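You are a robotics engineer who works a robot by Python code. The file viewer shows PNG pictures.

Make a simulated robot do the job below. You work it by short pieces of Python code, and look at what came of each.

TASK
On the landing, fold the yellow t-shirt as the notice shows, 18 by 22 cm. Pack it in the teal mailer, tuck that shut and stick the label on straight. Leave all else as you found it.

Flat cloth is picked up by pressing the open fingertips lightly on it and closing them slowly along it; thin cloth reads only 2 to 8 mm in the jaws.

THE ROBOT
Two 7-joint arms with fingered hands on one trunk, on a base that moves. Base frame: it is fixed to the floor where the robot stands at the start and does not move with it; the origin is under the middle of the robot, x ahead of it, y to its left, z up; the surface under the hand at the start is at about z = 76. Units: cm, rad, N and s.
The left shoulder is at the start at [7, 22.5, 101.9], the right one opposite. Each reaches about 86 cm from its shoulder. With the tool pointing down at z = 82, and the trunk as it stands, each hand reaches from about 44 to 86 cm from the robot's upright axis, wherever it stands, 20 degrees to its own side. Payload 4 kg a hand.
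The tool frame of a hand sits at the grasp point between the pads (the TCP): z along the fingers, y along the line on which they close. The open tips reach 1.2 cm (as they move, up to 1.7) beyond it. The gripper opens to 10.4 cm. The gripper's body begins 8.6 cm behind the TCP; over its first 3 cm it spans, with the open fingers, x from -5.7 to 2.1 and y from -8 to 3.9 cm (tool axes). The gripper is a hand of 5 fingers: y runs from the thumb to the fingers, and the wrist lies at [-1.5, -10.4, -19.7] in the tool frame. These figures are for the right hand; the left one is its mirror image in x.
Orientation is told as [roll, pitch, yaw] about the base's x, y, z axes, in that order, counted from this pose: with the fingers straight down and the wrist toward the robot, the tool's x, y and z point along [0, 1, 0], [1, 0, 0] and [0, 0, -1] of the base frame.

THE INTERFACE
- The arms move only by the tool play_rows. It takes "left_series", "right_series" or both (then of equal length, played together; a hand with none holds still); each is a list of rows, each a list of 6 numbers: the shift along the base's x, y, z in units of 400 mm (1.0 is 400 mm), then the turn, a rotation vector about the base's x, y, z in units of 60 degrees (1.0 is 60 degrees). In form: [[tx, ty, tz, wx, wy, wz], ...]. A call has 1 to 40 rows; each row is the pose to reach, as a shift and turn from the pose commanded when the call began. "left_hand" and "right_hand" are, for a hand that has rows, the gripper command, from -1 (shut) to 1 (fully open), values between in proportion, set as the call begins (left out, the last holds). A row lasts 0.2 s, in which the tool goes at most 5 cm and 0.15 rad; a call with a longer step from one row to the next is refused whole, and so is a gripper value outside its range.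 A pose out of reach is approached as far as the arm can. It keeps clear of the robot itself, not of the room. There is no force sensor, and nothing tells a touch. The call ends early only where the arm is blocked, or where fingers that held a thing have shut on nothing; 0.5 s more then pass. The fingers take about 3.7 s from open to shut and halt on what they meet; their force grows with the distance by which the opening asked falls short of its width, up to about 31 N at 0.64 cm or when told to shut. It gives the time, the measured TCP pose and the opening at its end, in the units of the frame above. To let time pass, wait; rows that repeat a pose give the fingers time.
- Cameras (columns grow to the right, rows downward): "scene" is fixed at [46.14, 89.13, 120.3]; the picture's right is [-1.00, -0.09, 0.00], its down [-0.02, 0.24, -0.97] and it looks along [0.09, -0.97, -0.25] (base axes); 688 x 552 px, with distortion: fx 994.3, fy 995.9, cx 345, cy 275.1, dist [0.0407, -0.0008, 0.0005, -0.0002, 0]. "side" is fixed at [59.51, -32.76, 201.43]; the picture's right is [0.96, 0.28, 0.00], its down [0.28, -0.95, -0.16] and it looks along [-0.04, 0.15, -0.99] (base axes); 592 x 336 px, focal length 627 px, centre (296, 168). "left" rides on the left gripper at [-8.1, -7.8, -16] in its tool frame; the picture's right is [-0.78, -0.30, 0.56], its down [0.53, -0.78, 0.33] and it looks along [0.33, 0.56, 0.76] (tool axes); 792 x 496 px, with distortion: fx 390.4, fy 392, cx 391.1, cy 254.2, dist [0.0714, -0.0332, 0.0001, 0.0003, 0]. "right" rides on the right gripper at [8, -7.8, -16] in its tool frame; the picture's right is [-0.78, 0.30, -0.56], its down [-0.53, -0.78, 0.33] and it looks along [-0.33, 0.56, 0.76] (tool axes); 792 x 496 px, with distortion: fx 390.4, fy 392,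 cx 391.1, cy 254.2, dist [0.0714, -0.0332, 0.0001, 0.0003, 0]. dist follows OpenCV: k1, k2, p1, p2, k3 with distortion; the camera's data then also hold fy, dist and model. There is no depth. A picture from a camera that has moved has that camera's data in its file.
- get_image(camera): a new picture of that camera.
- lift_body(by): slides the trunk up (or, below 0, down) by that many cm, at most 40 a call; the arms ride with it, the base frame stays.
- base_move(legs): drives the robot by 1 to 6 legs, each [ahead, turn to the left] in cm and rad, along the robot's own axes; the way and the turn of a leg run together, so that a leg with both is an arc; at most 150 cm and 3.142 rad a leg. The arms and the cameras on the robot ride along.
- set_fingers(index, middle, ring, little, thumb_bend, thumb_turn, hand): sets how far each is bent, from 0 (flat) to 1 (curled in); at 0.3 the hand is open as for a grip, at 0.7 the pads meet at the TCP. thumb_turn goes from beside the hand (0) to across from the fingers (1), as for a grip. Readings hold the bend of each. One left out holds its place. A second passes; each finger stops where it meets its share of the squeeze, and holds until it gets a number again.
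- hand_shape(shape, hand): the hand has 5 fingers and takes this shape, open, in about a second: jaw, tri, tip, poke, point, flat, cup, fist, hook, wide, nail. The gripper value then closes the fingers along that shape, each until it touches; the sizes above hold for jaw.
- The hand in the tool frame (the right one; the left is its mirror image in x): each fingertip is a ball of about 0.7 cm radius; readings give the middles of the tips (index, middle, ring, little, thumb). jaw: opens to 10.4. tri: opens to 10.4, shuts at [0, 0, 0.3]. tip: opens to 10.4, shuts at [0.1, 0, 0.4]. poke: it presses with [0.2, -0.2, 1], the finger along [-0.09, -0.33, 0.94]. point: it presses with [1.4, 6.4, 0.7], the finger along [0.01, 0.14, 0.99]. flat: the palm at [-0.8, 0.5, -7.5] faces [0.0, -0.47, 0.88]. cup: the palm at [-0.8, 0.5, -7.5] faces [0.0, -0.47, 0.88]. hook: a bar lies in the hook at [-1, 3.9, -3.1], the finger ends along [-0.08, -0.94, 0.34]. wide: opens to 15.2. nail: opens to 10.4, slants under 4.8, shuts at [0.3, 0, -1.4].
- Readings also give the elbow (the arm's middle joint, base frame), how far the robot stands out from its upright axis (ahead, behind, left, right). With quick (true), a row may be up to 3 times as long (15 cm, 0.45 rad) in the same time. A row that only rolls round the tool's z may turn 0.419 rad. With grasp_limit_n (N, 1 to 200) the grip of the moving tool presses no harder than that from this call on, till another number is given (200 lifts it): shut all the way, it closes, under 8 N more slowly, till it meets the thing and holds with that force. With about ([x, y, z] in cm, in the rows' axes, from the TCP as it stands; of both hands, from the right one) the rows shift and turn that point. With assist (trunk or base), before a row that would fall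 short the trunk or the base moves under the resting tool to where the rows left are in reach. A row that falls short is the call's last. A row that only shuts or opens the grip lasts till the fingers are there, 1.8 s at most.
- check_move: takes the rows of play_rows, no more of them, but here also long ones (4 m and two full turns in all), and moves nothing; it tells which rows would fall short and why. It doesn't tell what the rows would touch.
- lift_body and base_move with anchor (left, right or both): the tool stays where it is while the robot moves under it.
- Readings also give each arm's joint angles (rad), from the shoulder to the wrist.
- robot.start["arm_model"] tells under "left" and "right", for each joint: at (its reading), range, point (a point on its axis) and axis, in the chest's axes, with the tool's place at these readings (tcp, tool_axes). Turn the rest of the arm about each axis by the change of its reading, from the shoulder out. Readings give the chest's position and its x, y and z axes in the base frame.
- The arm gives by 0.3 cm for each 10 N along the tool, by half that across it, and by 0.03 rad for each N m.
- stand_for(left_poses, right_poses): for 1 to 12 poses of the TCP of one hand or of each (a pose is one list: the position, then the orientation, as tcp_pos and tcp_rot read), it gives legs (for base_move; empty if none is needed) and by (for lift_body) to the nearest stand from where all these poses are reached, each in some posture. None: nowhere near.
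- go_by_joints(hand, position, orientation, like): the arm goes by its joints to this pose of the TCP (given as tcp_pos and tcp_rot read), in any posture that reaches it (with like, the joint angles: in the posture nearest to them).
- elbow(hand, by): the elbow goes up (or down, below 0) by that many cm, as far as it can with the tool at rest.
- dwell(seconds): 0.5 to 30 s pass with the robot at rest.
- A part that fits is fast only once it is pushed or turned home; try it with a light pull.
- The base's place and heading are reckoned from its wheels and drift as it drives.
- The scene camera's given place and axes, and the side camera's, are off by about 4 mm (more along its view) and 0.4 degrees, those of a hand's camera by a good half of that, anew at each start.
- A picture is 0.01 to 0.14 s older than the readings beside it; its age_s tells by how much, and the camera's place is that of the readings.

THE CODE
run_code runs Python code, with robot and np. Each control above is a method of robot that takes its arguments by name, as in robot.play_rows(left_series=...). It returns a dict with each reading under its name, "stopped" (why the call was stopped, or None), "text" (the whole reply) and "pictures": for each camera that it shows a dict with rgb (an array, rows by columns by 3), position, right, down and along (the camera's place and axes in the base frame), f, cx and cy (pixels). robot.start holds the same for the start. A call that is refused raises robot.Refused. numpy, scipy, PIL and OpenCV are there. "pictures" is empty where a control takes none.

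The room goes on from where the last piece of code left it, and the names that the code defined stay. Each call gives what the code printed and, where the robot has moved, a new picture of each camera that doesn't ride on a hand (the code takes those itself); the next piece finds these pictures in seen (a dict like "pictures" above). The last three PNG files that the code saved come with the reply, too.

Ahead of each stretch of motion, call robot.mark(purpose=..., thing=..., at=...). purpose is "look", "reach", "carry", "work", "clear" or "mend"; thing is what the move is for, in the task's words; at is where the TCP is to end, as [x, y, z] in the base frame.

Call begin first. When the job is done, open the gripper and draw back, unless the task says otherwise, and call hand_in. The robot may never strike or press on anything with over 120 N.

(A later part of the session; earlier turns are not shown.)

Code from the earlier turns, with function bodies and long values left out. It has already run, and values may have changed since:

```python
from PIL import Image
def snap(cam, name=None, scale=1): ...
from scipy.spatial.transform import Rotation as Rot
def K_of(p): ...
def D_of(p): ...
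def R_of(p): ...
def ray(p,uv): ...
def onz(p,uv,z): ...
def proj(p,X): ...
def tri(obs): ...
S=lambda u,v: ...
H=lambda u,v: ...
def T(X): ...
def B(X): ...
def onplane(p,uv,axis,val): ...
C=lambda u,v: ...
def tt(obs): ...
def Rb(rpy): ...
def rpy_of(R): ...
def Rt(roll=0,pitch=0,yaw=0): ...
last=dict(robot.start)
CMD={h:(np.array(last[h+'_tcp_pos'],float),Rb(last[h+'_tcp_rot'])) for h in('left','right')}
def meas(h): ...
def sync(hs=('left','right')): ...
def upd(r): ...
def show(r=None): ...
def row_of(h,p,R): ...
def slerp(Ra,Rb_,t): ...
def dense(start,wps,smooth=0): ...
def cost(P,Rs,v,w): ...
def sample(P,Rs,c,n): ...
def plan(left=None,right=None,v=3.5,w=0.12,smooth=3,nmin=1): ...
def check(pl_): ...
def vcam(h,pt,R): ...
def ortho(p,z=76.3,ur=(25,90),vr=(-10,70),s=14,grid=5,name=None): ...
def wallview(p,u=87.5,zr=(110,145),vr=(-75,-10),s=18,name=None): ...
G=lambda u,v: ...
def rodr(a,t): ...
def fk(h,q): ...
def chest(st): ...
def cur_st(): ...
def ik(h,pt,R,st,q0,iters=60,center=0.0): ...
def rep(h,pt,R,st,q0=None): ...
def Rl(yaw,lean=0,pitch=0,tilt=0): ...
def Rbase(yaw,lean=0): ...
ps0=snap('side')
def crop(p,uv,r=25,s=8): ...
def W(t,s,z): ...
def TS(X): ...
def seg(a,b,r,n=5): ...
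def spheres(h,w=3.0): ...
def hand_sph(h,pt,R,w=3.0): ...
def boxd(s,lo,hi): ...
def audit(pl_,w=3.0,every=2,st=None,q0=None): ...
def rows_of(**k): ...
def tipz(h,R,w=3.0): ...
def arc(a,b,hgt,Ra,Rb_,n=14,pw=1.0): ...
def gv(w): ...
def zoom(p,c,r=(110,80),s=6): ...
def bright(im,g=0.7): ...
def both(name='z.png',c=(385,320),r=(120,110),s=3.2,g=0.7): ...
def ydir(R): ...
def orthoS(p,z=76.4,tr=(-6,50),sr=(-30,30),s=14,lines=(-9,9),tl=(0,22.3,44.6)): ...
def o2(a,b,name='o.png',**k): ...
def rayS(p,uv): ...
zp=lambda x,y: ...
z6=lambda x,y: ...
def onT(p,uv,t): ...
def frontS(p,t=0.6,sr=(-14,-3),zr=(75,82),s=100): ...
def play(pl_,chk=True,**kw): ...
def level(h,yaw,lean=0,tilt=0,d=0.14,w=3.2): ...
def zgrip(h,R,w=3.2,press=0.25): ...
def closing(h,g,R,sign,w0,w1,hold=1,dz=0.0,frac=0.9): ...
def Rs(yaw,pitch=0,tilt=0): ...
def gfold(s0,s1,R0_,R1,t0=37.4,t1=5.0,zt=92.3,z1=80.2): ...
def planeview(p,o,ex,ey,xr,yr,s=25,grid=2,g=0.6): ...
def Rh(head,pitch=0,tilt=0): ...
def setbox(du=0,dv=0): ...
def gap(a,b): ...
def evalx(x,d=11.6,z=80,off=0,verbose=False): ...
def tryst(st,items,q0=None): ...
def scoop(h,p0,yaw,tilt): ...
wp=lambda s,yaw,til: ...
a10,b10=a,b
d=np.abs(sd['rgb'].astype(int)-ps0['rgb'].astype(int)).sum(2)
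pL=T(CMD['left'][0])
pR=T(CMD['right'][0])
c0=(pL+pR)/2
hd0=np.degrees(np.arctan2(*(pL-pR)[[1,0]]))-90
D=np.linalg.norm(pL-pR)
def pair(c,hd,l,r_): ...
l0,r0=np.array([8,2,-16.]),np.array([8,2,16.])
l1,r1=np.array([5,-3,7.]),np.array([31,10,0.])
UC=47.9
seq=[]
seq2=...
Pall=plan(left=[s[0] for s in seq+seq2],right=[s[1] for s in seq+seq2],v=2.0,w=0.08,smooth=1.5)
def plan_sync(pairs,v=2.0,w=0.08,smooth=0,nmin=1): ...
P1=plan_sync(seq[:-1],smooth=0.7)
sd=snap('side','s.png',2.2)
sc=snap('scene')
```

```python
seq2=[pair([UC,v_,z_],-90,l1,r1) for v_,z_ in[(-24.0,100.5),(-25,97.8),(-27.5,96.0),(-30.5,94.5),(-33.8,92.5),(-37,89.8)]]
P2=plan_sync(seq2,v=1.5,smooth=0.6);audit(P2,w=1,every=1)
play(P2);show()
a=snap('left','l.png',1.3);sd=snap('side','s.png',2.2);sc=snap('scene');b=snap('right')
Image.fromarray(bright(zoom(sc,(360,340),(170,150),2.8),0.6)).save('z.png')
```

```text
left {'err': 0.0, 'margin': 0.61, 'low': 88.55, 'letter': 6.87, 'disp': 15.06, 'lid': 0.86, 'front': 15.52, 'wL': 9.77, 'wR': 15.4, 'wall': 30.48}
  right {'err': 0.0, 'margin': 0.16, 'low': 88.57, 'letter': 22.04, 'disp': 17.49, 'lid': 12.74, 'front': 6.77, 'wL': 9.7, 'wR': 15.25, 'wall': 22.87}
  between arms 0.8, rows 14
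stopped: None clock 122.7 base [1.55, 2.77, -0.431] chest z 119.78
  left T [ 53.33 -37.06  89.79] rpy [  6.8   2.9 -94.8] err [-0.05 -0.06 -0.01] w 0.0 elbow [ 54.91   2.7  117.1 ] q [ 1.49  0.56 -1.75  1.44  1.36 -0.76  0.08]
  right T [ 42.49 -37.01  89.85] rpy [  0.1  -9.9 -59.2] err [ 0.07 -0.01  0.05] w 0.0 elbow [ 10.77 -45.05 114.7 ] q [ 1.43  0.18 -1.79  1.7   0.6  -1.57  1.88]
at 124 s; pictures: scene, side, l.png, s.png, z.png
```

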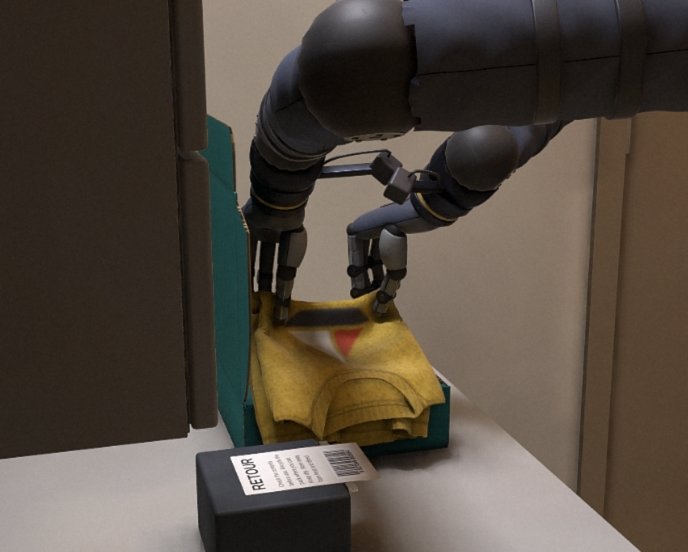

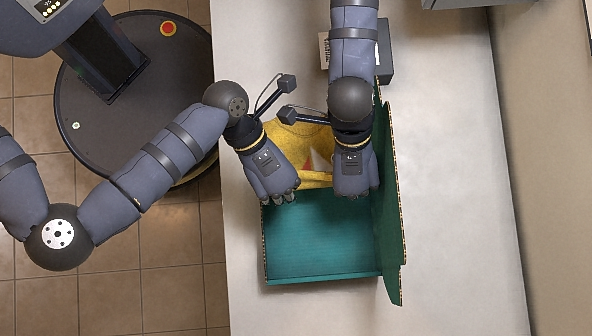

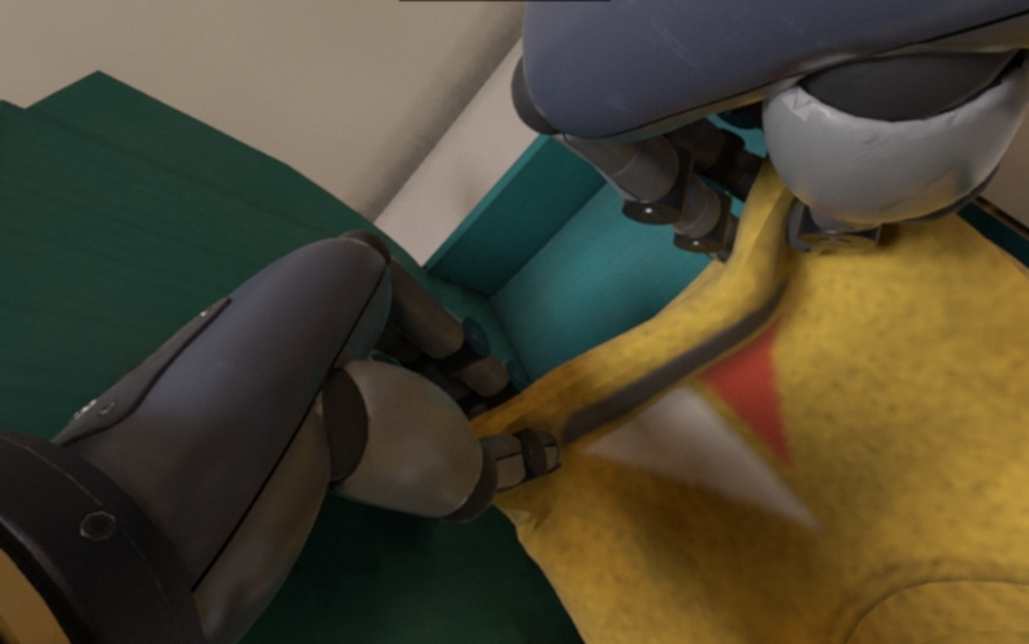

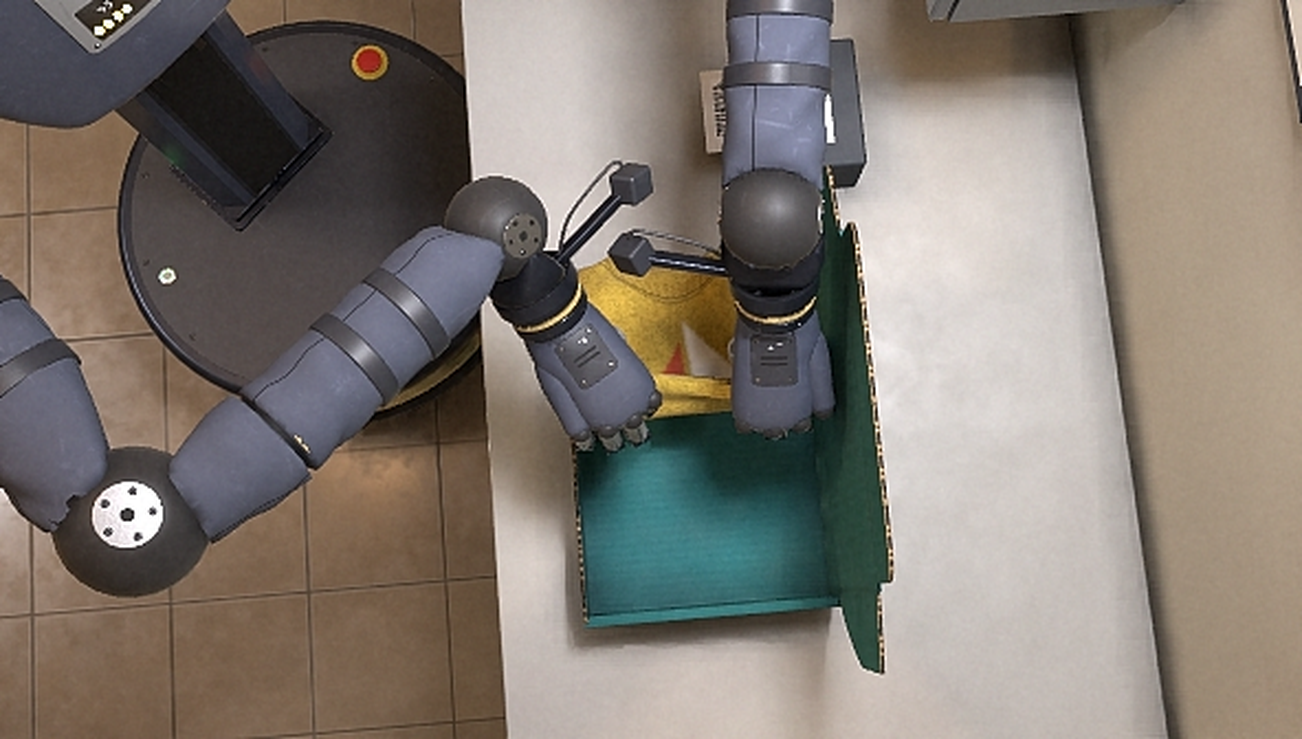

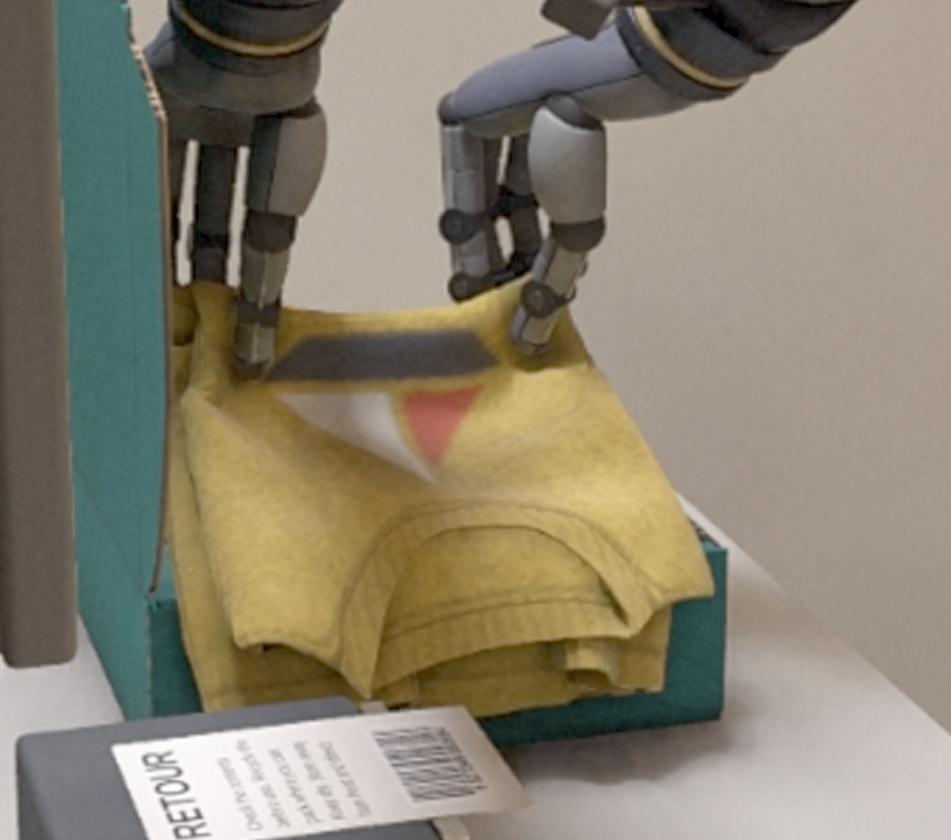

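```python
show()
seq3=[pair([UC,v_,z_],-90,l1,r1) for v_,z_ in[(-40.3,86.0),(-43.6,82.8),(-47.2,80.4)]]
P3=plan_sync(seq3,v=1.3,smooth=0.6);audit(P3,w=1,every=1)
play(P3);show()
for h in('left','right'):print(last[h+'_fingertips'])
a=snap('left','l.png',1.3);sd=snap('side');sc=snap('scene');b=snap('right')
Image.fromarray(zoom(sd,(325,205),(90,90),5)).save('s.png')
Image.fromarray(bright(zoom(sc,(340,370),(140,110),3.4),0.6)).save('z.png')
```

```text
stopped: None clock 122.7 base [1.55, 2.77, -0.431] chest z 119.78
  left T [ 53.33 -37.06  89.79] rpy [  6.8   2.9 -94.8] err [-0.05 -0.06 -0.01] w 0.0 elbow [ 54.91   2.7  117.1 ] q [ 1.49  0.56 -1.75  1.44  1.36 -0.76  0.08]
  right T [ 42.49 -37.01  89.85] rpy [  0.1  -9.9 -59.2] err [ 0.07 -0.01  0.05] w 0.0 elbow [ 10.77 -45.05 114.7 ] q [ 1.43  0.18 -1.79  1.7   0.6  -1.57  1.88]
  left {'err': 0.0, 'margin': 0.51, 'low': 79.15, 'letter': 8.77, 'disp': 17.06, 'lid': 0.86, 'front': 12.55, 'wL': 10.12, 'wR': 1.61, 'wall': 20.28}
  right {'err': 0.0, 'margin': 0.45, 'low': 79.17, 'letter': 25.31, 'disp': 18.63, 'lid': 12.74, 'front': 0.79, 'wL': 10.2, 'wR': 2.04, 'wall': 20.0}
  between arms 0.8, rows 11
stopped: None clock 129.5 base [1.55, 2.77, -0.431] chest z 119.78
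  left T [ 53.25 -47.17  80.33] rpy [  6.7   2.9 -94.8] err [-0.13  0.03 -0.07] w 0.0 elbow [ 47.09  -8.76 110.2 ] q [ 1.28  0.13 -1.68  0.73  1.54 -0.66 -0.3 ]
  right T [ 42.43 -47.22  80.37] rpy [  0.1  -9.9 -59.1] err [ 0.01 -0.02 -0.03] w 0.0 elbow [  7.65 -46.21 111.  ] q [ 1.31  0.27 -1.9   1.42  0.48 -1.21  1.82]
[[-0.63, 0.33, 0.35], [0.95, 0.21, 0.41], [2.78, -0.01, -0.03], [4.29, 0.23, -1.24], [-0.4, -1.52, 0.38]]
[[0.87, 0.55, 0.53], [-1.12, 0.36, 0.55], [-2.65, 0.14, 0.01], [-4.32, 0.16, -1.19], [-0.08, -1.5, 0.33]]
at 130 s; pictures: scene, side, l.png, s.png, z.png
```

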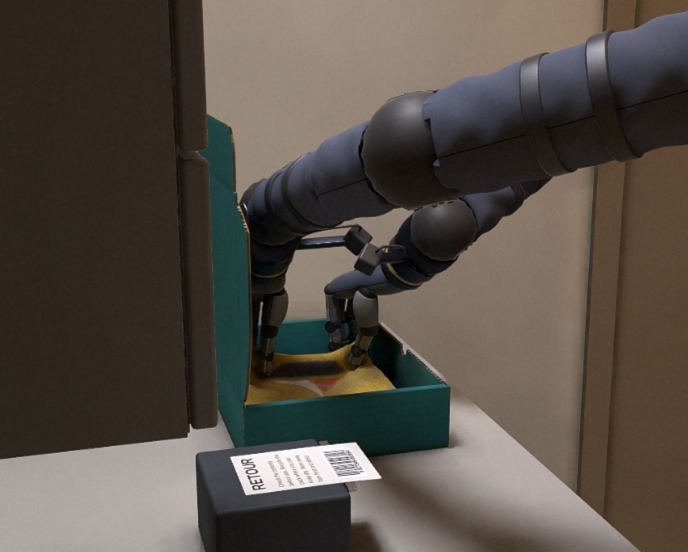

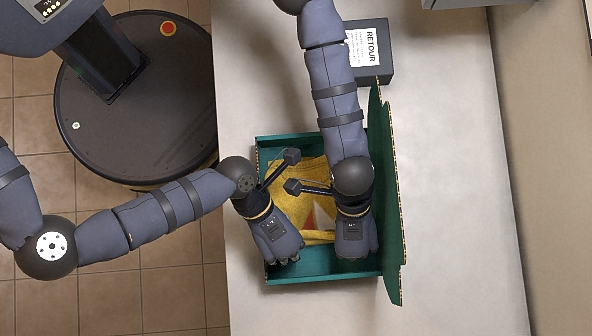

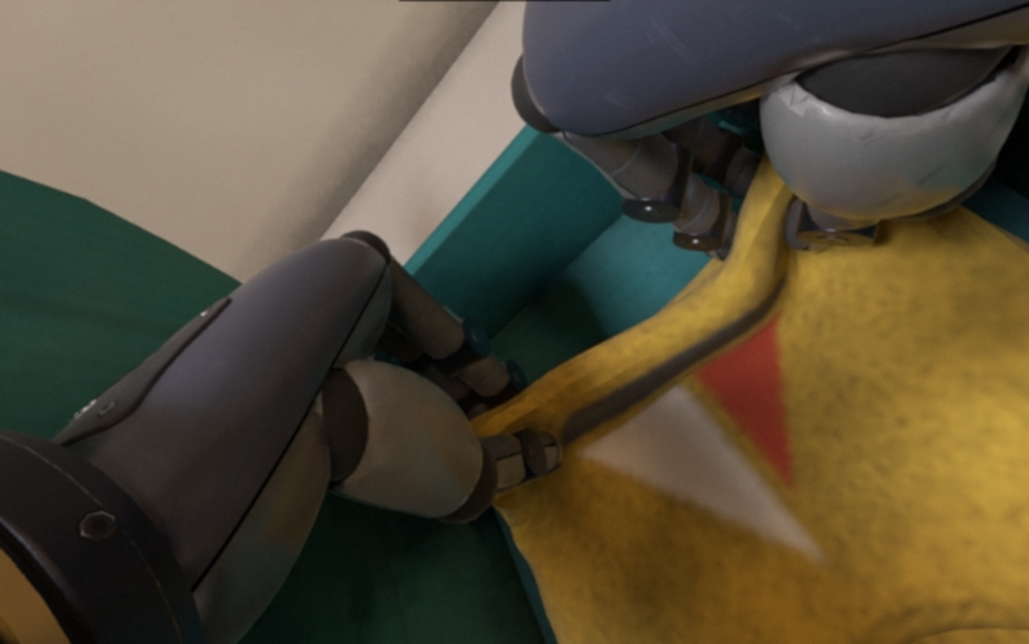

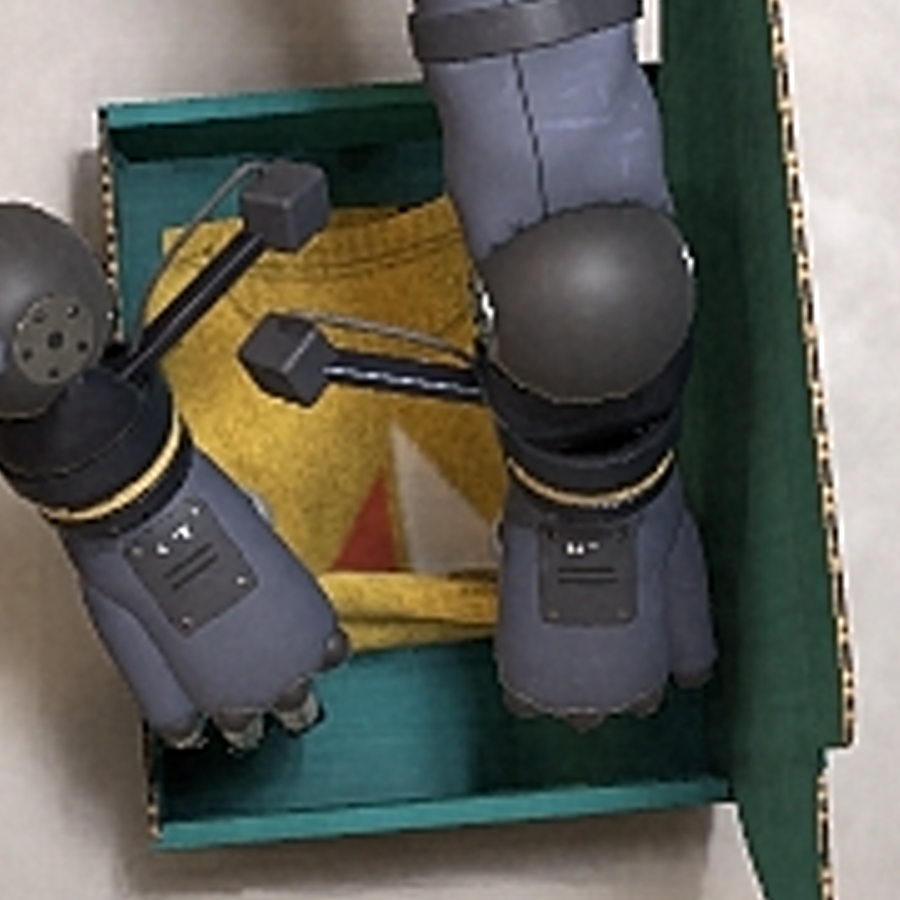

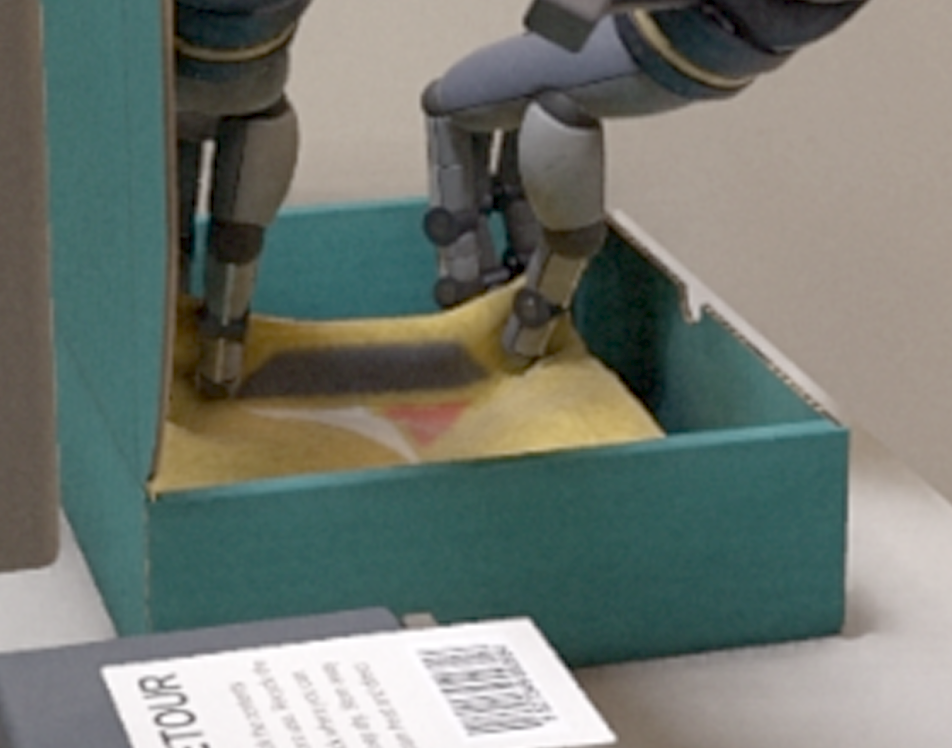

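```python
show()
P4=plan_sync([pair([UC,-47.3,79.2],-90,l1,r1)],v=0.7);audit(P4,w=1,every=1)
play(P4,chk=False)
robot.mark(purpose='clear',thing='the folded yellow t-shirt',at=B([UC,-46,90]).tolist())
rows=[pair([UC,-47.3+d,79.2+z],-90,l1,r1) for d,z in[(0.1,0),(0.2,0.05),(0.3,0.15),(0.35,0.3),(0.35,0.7),(0.3,1.6),(0.1,2.8),(-0.2,4.2),(-0.3,6.2),(0,8.8)]]
P5=rows_of(left=[x[0] for x in rows],right=[x[1] for x in rows]);audit(P5,w=2.8,every=1)
play(P5,left_hand=gv(2.8),right_hand=gv(2.8));show()
a=snap('left','l.png',1.3);sd=snap('side');sc=snap('scene');b=snap('right','r.png',1.3)
Image.fromarray(zoom(sd,(325,205),(90,90),5)).save('s.png')
```

```text
stopped: None clock 129.5 base [1.55, 2.77, -0.431] chest z 119.78
  left T [ 53.25 -47.17  80.33] rpy [  6.7   2.9 -94.8] err [-0.13  0.03 -0.07] w 0.0 elbow [ 47.09  -8.76 110.2 ] q [ 1.28  0.13 -1.68  0.73  1.54 -0.66 -0.3 ]
  right T [ 42.43 -47.22  80.37] rpy [  0.1  -9.9 -59.1] err [ 0.01 -0.02 -0.03] w 0.0 elbow [  7.65 -46.21 111.  ] q [ 1.31  0.27 -1.9   1.42  0.48 -1.21  1.82]
  left {'err': 0.0, 'margin': 0.5, 'low': 77.95, 'letter': 16.73, 'disp': 17.47, 'lid': 0.86, 'front': 11.45, 'wL': 14.33, 'wR': 1.18, 'wall': 20.18}
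  right {'err': 0.0, 'margin': 0.69, 'low': 77.97, 'letter': 31.15, 'disp': 19.12, 'lid': 12.74, 'front': 0.79, 'wL': 10.53, 'wR': 1.42, 'wall': 19.9}
  between arms 0.8, rows 2
  left {'err': 0.0, 'margin': 0.5, 'low': 77.9, 'letter': 15.05, 'disp': 17.1, 'lid': 0.94, 'front': 11.45, 'wL': 14.2, 'wR': 0.78, 'wall': 19.39}
  right {'err': 0.0, 'margin': 0.55, 'low': 77.81, 'letter': 30.83, 'disp': 18.96, 'lid': 12.74, 'front': 0.66, 'wL': 10.48, 'wR': 1.14, 'wall': 19.18}
  between arms 0.8, rows 10
stopped: None clock 134.3 base [1.55, 2.77, -0.431] chest z 119.79
  left T [ 53.36 -47.25  88.03] rpy [  6.9   2.8 -94.8] err [-0.02  0.05  0.03] w 2.76 elbow [ 49.36  -7.59 114.7 ] q [ 1.42  0.2  -1.69  0.9   1.53 -0.76 -0.18]
  right T [ 42.42 -47.22  87.99] rpy [  0.   -9.9 -59.1] err [-0.    0.08 -0.01] w 2.76 elbow [  6.76 -47.69 115.1 ] q [ 1.44  0.33 -1.83  1.55  0.59 -1.31  1.75]
at 134 s; pictures: scene, side, l.png, r.png, s.png
```

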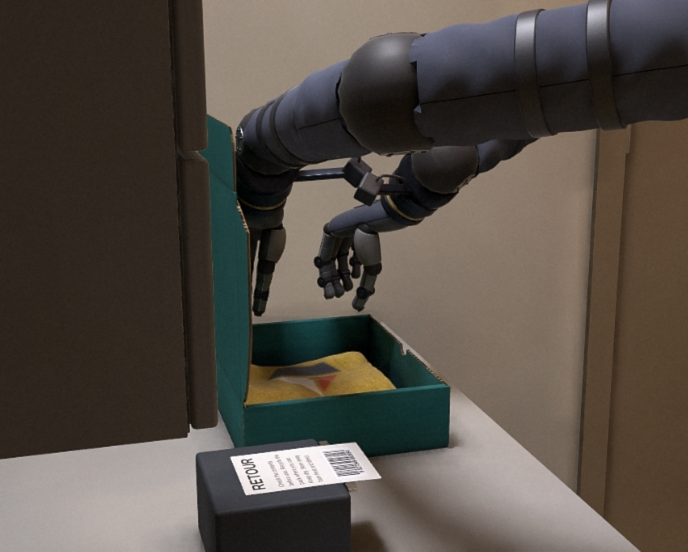

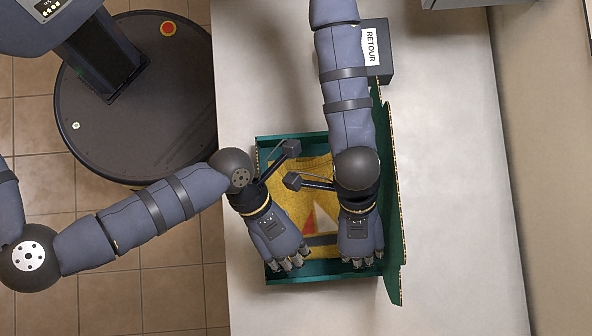

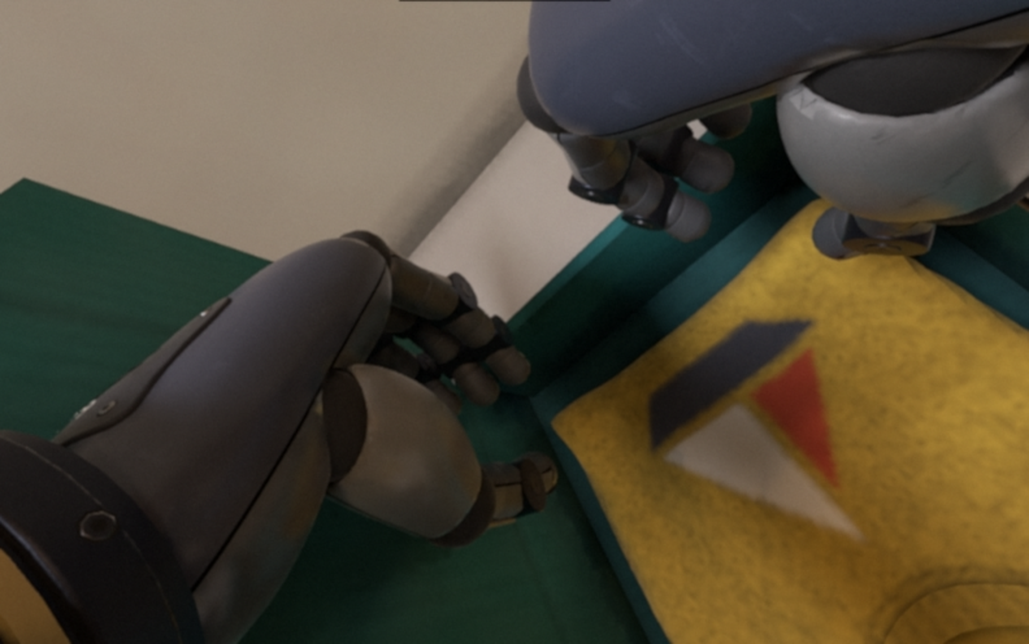

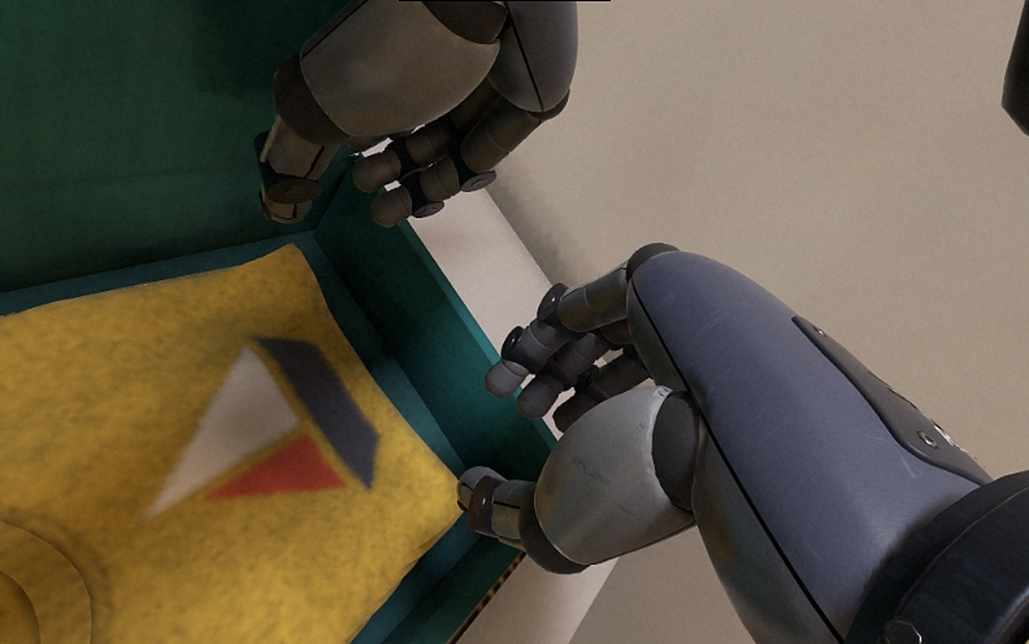

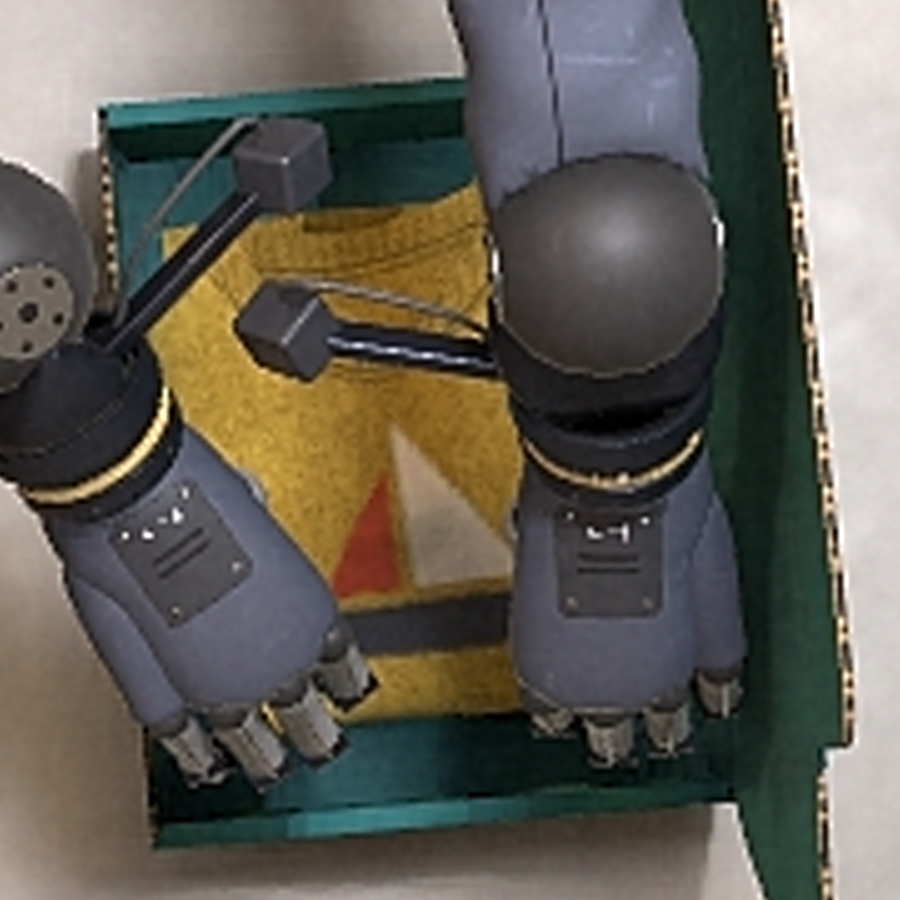

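```python
import inspect
ps=snap('side','side.png',2.5); pc=snap('scene','scene.png',2)
```

```text
at 134 s; pictures: side.png, scene.png
```

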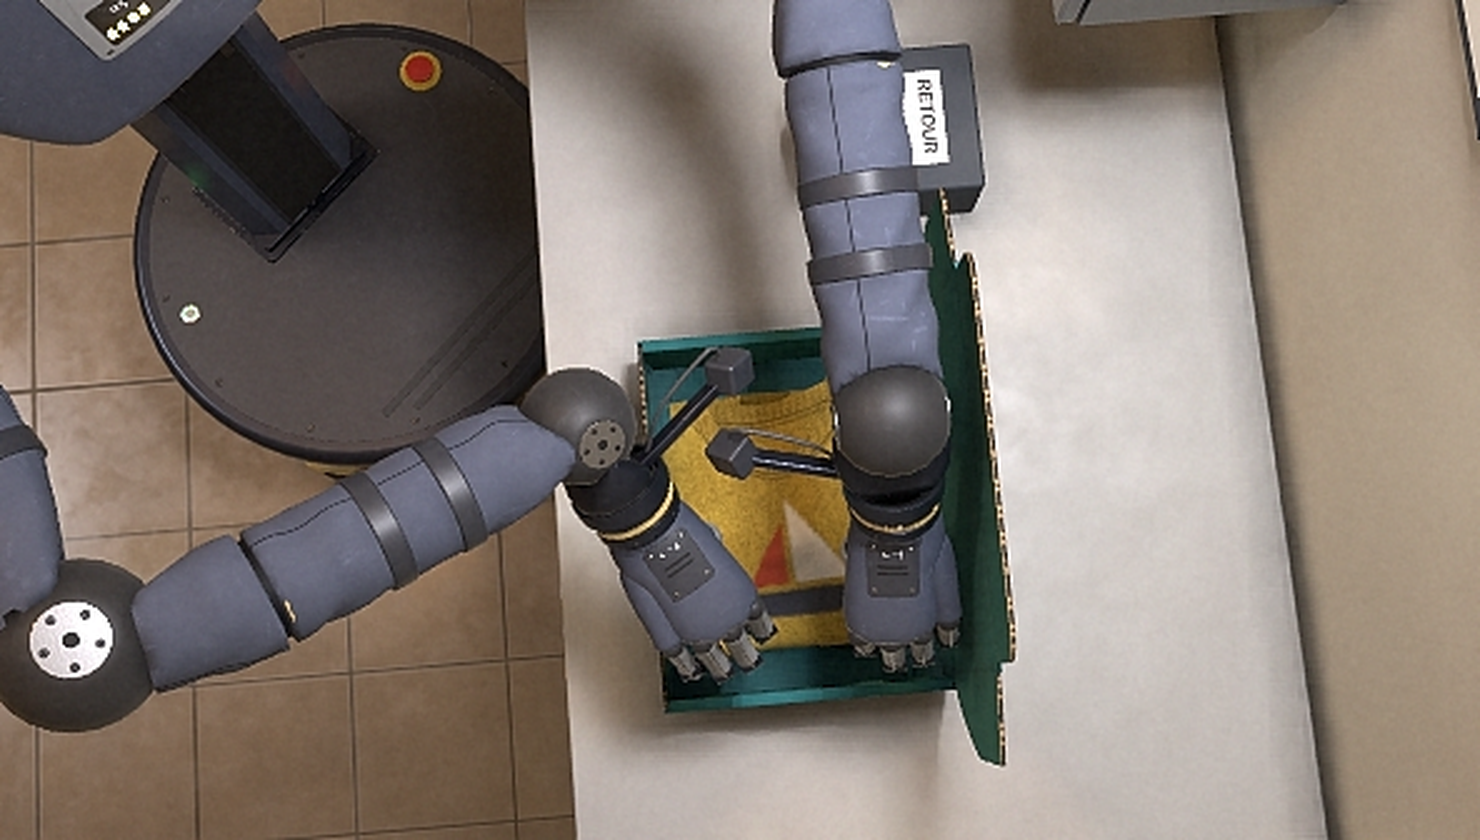

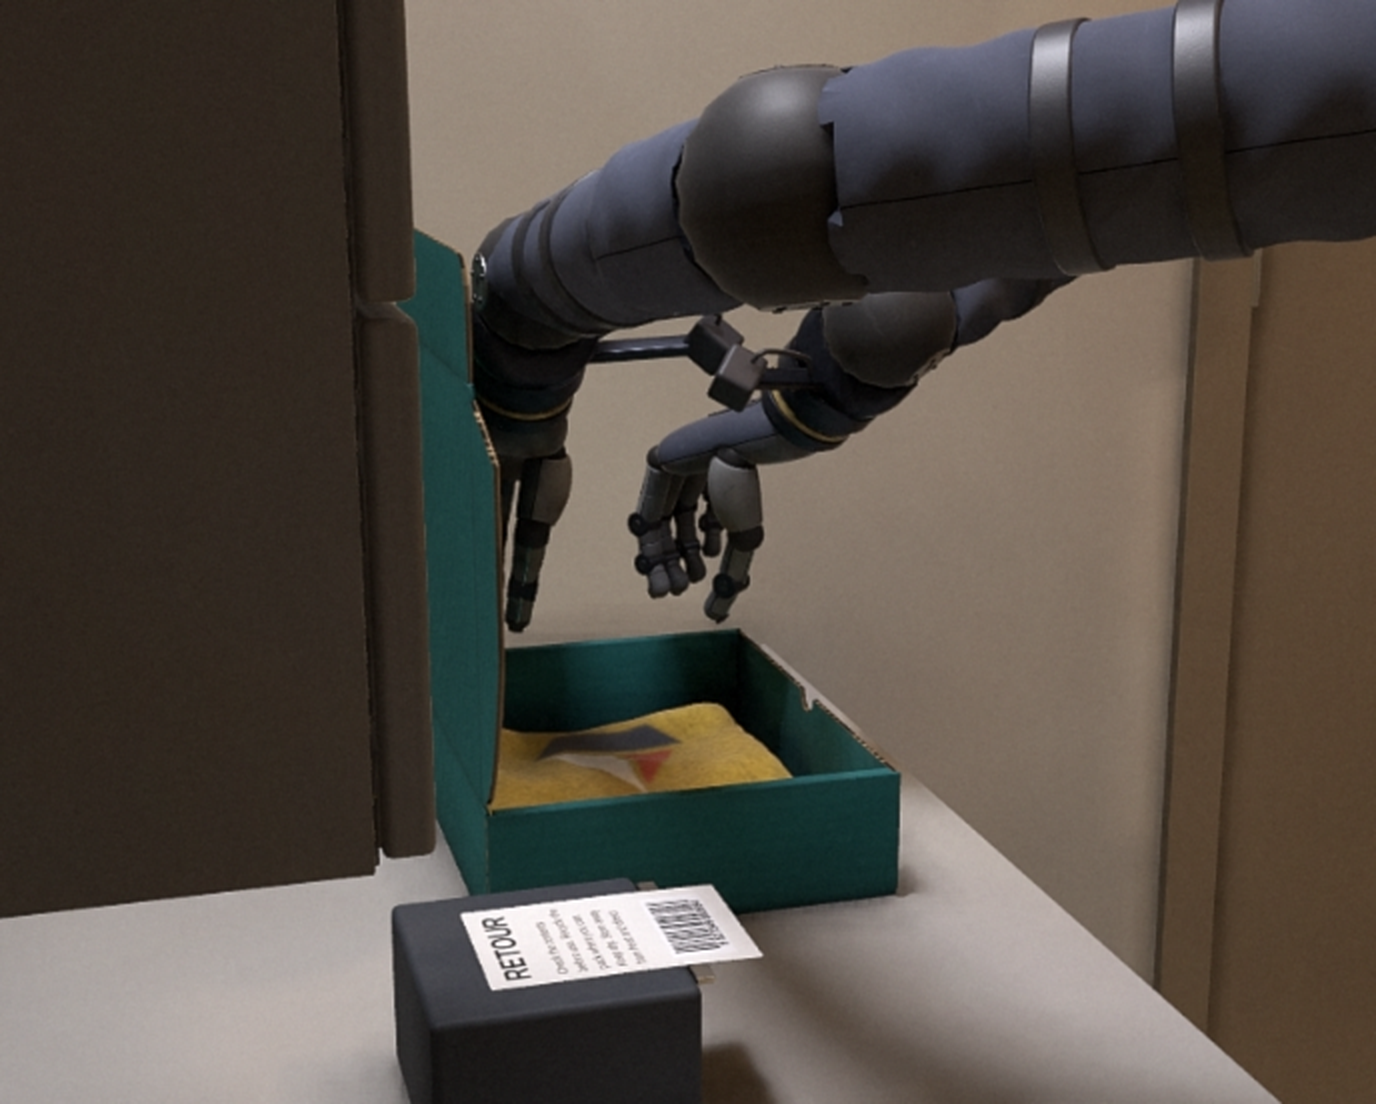

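```python
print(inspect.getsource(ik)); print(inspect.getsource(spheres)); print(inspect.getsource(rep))
print(robot.start['arm_model']['left'])
print(cur_st()); print(last['left_joint angles'],last['right_joint angles'])
print({k:v for k,v in last.items() if k not in('text',)})
```

```text
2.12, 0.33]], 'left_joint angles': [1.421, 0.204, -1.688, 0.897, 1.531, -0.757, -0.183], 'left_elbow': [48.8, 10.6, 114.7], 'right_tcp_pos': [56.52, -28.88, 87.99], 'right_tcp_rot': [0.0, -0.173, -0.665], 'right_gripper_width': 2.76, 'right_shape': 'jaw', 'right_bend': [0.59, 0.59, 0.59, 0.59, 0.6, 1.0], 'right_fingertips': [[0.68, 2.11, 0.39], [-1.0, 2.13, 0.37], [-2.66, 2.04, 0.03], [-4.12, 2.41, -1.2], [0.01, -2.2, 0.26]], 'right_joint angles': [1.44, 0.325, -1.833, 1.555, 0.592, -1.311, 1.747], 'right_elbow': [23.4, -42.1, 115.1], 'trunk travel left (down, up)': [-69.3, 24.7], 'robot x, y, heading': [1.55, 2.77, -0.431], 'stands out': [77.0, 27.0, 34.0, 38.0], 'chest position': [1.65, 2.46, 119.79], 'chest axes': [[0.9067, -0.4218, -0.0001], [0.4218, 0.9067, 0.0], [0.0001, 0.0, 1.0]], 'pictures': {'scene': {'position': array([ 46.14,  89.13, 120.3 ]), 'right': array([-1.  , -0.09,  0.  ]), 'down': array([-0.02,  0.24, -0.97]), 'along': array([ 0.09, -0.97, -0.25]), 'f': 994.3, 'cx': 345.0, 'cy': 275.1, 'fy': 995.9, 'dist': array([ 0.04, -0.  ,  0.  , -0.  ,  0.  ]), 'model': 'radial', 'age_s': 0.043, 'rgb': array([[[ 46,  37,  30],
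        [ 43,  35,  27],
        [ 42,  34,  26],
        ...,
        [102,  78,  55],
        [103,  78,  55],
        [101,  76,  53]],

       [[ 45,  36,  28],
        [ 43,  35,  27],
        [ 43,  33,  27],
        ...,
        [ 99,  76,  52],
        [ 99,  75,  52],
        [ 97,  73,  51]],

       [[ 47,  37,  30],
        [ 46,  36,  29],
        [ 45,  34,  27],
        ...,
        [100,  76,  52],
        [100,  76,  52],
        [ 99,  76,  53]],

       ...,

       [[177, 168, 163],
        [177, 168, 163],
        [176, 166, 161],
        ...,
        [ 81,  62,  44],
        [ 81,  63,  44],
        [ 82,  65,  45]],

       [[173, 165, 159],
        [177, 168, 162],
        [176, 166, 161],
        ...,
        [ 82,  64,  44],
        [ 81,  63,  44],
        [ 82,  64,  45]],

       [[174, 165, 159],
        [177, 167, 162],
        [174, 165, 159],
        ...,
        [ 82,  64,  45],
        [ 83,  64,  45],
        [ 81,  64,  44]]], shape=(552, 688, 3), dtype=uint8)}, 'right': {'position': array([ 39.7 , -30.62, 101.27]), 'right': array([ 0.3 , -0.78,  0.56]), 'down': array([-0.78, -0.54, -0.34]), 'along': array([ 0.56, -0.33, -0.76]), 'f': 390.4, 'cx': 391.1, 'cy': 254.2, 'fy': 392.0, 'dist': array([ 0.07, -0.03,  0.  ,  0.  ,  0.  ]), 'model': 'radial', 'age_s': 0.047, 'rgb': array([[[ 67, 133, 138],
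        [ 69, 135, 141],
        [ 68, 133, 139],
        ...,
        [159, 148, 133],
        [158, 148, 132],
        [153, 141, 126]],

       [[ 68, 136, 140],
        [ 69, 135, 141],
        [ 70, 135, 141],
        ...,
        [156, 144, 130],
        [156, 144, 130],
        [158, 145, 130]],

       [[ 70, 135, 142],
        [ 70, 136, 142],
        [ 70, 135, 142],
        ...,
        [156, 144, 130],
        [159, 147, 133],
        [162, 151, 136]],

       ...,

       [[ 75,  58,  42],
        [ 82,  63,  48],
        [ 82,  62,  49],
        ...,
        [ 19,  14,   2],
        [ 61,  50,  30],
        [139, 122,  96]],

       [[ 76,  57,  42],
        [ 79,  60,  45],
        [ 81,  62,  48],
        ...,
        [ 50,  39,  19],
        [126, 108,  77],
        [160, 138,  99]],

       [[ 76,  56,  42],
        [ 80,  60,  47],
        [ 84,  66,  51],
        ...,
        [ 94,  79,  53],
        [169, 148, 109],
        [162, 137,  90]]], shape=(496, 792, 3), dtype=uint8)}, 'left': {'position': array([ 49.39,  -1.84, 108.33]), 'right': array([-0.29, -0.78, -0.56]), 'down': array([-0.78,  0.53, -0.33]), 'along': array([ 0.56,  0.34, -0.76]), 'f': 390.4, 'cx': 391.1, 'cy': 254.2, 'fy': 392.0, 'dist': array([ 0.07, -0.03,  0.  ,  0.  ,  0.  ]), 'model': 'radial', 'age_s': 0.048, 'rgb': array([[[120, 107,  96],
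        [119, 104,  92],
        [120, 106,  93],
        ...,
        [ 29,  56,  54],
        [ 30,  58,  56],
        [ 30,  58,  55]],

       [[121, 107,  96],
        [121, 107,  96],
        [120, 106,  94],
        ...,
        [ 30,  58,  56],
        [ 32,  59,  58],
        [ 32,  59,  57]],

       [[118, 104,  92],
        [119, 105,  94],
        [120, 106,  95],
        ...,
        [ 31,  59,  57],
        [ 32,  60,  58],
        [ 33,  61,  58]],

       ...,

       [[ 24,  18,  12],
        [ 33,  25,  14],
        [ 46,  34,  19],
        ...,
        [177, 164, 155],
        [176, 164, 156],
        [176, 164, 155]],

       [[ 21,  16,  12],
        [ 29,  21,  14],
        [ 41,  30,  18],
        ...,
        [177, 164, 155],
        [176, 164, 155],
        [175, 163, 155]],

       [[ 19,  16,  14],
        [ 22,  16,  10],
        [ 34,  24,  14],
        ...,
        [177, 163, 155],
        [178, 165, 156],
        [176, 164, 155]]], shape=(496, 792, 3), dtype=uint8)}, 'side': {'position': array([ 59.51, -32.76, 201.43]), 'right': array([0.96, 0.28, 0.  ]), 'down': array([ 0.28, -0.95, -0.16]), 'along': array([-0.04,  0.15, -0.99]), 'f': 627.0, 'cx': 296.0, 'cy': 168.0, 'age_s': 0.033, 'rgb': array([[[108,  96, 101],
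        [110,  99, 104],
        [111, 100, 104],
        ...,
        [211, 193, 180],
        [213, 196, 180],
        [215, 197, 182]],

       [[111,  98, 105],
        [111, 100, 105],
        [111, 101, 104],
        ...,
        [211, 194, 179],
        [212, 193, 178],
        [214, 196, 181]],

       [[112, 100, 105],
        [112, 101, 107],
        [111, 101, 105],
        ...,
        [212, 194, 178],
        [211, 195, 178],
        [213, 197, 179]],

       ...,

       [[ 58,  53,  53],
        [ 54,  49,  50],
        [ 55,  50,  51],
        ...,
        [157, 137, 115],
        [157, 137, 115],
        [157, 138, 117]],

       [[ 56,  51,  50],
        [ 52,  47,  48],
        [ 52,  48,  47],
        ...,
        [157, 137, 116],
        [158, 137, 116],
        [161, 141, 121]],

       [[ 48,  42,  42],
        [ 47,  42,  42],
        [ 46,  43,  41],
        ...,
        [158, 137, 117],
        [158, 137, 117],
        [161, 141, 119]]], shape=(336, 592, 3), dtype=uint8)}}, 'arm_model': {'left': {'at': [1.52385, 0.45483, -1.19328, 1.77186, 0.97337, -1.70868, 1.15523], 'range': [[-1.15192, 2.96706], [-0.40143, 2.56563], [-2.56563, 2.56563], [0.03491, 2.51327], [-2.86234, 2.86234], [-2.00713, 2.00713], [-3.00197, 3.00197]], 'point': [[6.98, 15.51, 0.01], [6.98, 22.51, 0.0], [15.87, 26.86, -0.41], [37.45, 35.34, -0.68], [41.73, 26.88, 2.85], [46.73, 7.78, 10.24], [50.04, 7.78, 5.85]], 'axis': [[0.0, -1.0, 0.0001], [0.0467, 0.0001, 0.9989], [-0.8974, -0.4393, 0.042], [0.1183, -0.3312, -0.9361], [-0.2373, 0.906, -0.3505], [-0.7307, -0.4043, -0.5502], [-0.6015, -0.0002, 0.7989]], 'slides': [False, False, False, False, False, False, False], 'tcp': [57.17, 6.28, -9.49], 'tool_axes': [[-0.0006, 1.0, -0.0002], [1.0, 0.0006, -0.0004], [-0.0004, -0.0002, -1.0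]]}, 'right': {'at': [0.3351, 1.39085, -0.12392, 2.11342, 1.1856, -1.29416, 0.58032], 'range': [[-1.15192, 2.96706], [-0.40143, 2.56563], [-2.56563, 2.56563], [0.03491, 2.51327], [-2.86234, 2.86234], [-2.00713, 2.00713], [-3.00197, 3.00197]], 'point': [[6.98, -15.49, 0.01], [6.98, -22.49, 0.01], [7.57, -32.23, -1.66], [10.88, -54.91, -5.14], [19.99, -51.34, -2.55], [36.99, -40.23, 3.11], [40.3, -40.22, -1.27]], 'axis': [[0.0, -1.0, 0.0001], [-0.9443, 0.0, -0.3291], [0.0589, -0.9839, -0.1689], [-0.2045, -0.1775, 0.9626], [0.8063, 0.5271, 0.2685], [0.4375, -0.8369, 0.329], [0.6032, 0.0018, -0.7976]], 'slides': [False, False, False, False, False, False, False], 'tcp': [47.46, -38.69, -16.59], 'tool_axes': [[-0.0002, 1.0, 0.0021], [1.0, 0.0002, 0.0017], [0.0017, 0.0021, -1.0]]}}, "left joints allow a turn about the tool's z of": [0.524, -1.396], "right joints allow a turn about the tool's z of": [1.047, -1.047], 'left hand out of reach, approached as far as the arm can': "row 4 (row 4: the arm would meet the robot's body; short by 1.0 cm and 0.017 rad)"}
at 134 s; pictures: none, as the robot has not moved
```

```python
for k in ['pictures','arm_model']: last.pop(k,None)
HU,VL,VR=59.05,-27.5,-53.6
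def wingpose(h,th,t=4.0,z=99.0,head=None,pitch=0,tilt=0):
    s=1 if h=='left' else -1;v0=VL if s>0 else VR;a=np.radians(th)
    return np.array([HU-t*np.sin(a),v0+s*t*np.cos(a),z]),Rh(s*(th if head is None else head),pitch,tilt)
for st in [(2.38,1.65,-45.7,119.8),(2.38,1.65,-30,119.8),(2.38,1.65,-22,119.8),(2.38,1.65,-22,130),(2.38,1.65,-15,130),(2,-10,-15,130),(2,-20,-10,130)]:
    tryst(st,[(h,*wingpose(h,th)) for h in('left','right') for th in(0,50)])
```

```text
(2.38, 1.65, -45.7, 119.8) l e0.0 m0.40 el[56, 8, 124] | l e0.0 m0.25 el[51, -3, 130] | r e6.1 m0.30 el[17, -39, 116] | r e0.2 m0.09 el[20, -34, 119]
(2.38, 1.65, -30, 119.8) l e0.0 m0.48 el[51, 9, 124] | l e0.0 m0.21 el[46, -2, 126] | r e0.0 m0.28 el[22, -43, 117] | r e0.0 m0.80 el[17, -48, 118]
(2.38, 1.65, -22, 119.8) l e0.0 m0.50 el[48, 9, 122] | l e0.0 m0.13 el[42, -2, 122] | r e0.0 m0.72 el[20, -47, 113] | r e0.0 m0.76 el[17, -50, 118]
(2.38, 1.65, -22, 130) l e0.0 m0.49 el[48, 9, 123] | l e0.0 m0.11 el[41, -2, 123] | r e0.0 m0.61 el[21, -45, 119] | r e0.0 m0.90 el[17, -49, 123]
(2.38, 1.65, -15, 130) l e0.0 m0.31 el[44, 9, 122] | l e9.3 m0.00 el[39, 0, 123] | r e0.0 m0.84 el[20, -48, 117] | r e0.0 m0.88 el[17, -51, 123]
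(2, -10, -15, 130) l e0.0 m0.54 el[47, 9, 123] | l e0.0 m0.27 el[45, -3, 128] | r e0.0 m1.17 el[18, -62, 123] | r e0.0 m0.68 el[20, -61, 123]
(2, -20, -10, 130) l e0.0 m0.58 el[44, 8, 123] | l e0.0 m0.31 el[46, -3, 130] | r e0.0 m0.93 el[21, -72, 123] | r e0.0 m0.52 el[25, -69, 124]
at 134 s; pictures: none, as the robot has not moved
```

```python
for hd in(-32,-27,-22):
  for cz in(119.8,):
    st=(2.38,1.65,hd,cz)
    print('--- wings');tryst(st,[(h,*wingpose(h,th)) for h in('left','right') for th in(0,50)])
    print('flap R');tryst(st,[('right',[59,-40,107],Rh(0,-10)),('right',[59,-40,107],Rh(0,0)),('right',[56,-40,106],Rh(0,70)),('right',[39,-40,86],Rh(0,35))])
    print('flap L');tryst(st,[('left',[59,-38,107],Rh(0,-10)),('left',[56,-38,106],Rh(0,60)),('left',[39,-38,86],Rh(0,35)),('left',[50,-40,84],Rh(-50,0))])
    print('label');tryst(st,[('right',[53,-10,83.5],Rh(0,55)),('right',[44,-40.4,85],Rh(0,50)),('left',[53,-10,83.5],Rh(0,55)),('left',[44,-40.4,85],Rh(0,50))])
```

```text
--- wings
(2.38, 1.65, -32, 119.8) l e0.0 m0.47 el[52, 8, 124] | l e0.0 m0.22 el[46, -2, 127] | r e0.3 m0.13 el[23, -41, 119] | r e0.0 m0.79 el[17, -47, 118]
flap R
(2.38, 1.65, -32, 119.8) r e0.0 m0.60 el[22, -42, 123] | r e0.0 m0.75 el[18, -46, 121] | r e0.0 m0.84 el[3, -46, 99] | r e0.0 m0.54 el[-9, -51, 106]
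flap L
(2.38, 1.65, -32, 119.8) l e0.0 m0.18 el[42, -7, 125] | l e0.0 m0.13 el[37, -6, 103] | l e4.2 m0.00 el[28, -5, 96] | l e0.0 m0.42 el[45, 0, 107]
label
(2.38, 1.65, -32, 119.8) r e0.0 m0.55 el[8, -32, 91] | r e0.0 m0.79 el[-9, -40, 93] | l e0.0 m0.61 el[23, 22, 87] | l e11.7 m0.00 el[29, -6, 98]
--- wings
(2.38, 1.65, -27, 119.8) l e0.0 m0.49 el[50, 9, 123] | l e0.0 m0.19 el[44, -2, 125] | r e0.0 m0.51 el[21, -45, 115] | r e0.0 m0.78 el[17, -49, 118]
flap R
(2.38, 1.65, -27, 119.8) r e0.0 m0.73 el[22, -45, 123] | r e0.0 m0.88 el[19, -48, 121] | r e0.0 m0.76 el[4, -49, 102] | r e0.0 m0.48 el[-8, -52, 108]
flap L
(2.38, 1.65, -27, 119.8) l e5.1 m0.00 el[38, -8, 124] | l e0.0 m0.04 el[36, -6, 105] | l e9.5 m0.00 el[29, -3, 97] | l e0.0 m0.29 el[43, 0, 107]
label
(2.38, 1.65, -27, 119.8) r e0.0 m0.63 el[9, -33, 91] | r e0.0 m0.73 el[-9, -40, 93] | l e0.0 m0.59 el[23, 22, 87] | l e13.4 m0.00 el[29, -3, 97]
--- wings
(2.38, 1.65, -22, 119.8) l e0.0 m0.50 el[48, 9, 122] | l e0.0 m0.13 el[42, -2, 122] | r e0.0 m0.72 el[20, -47, 113] | r e0.0 m0.76 el[17, -50, 118]
flap R
(2.38, 1.65, -22, 119.8) r e0.0 m0.72 el[22, -47, 123] | r e0.0 m0.87 el[19, -49, 121] | r e0.0 m0.69 el[4, -51, 105] | r e0.0 m0.44 el[-6, -53, 111]
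flap L
(2.38, 1.65, -22, 119.8) l e5.0 m0.00 el[39, -5, 123] | l e5.3 m0.00 el[36, -4, 107] | l e14.5 m0.00 el[28, 0, 96] | l e0.0 m0.15 el[40, -1, 108]
label
(2.38, 1.65, -22, 119.8) r e0.0 m0.71 el[11, -35, 91] | r e0.0 m0.68 el[-9, -40, 93] | l e0.0 m0.56 el[23, 22, 87] | l e25.2 m0.00 el[29, -1, 97]
at 134 s; pictures: none, as the robot has not moved
```

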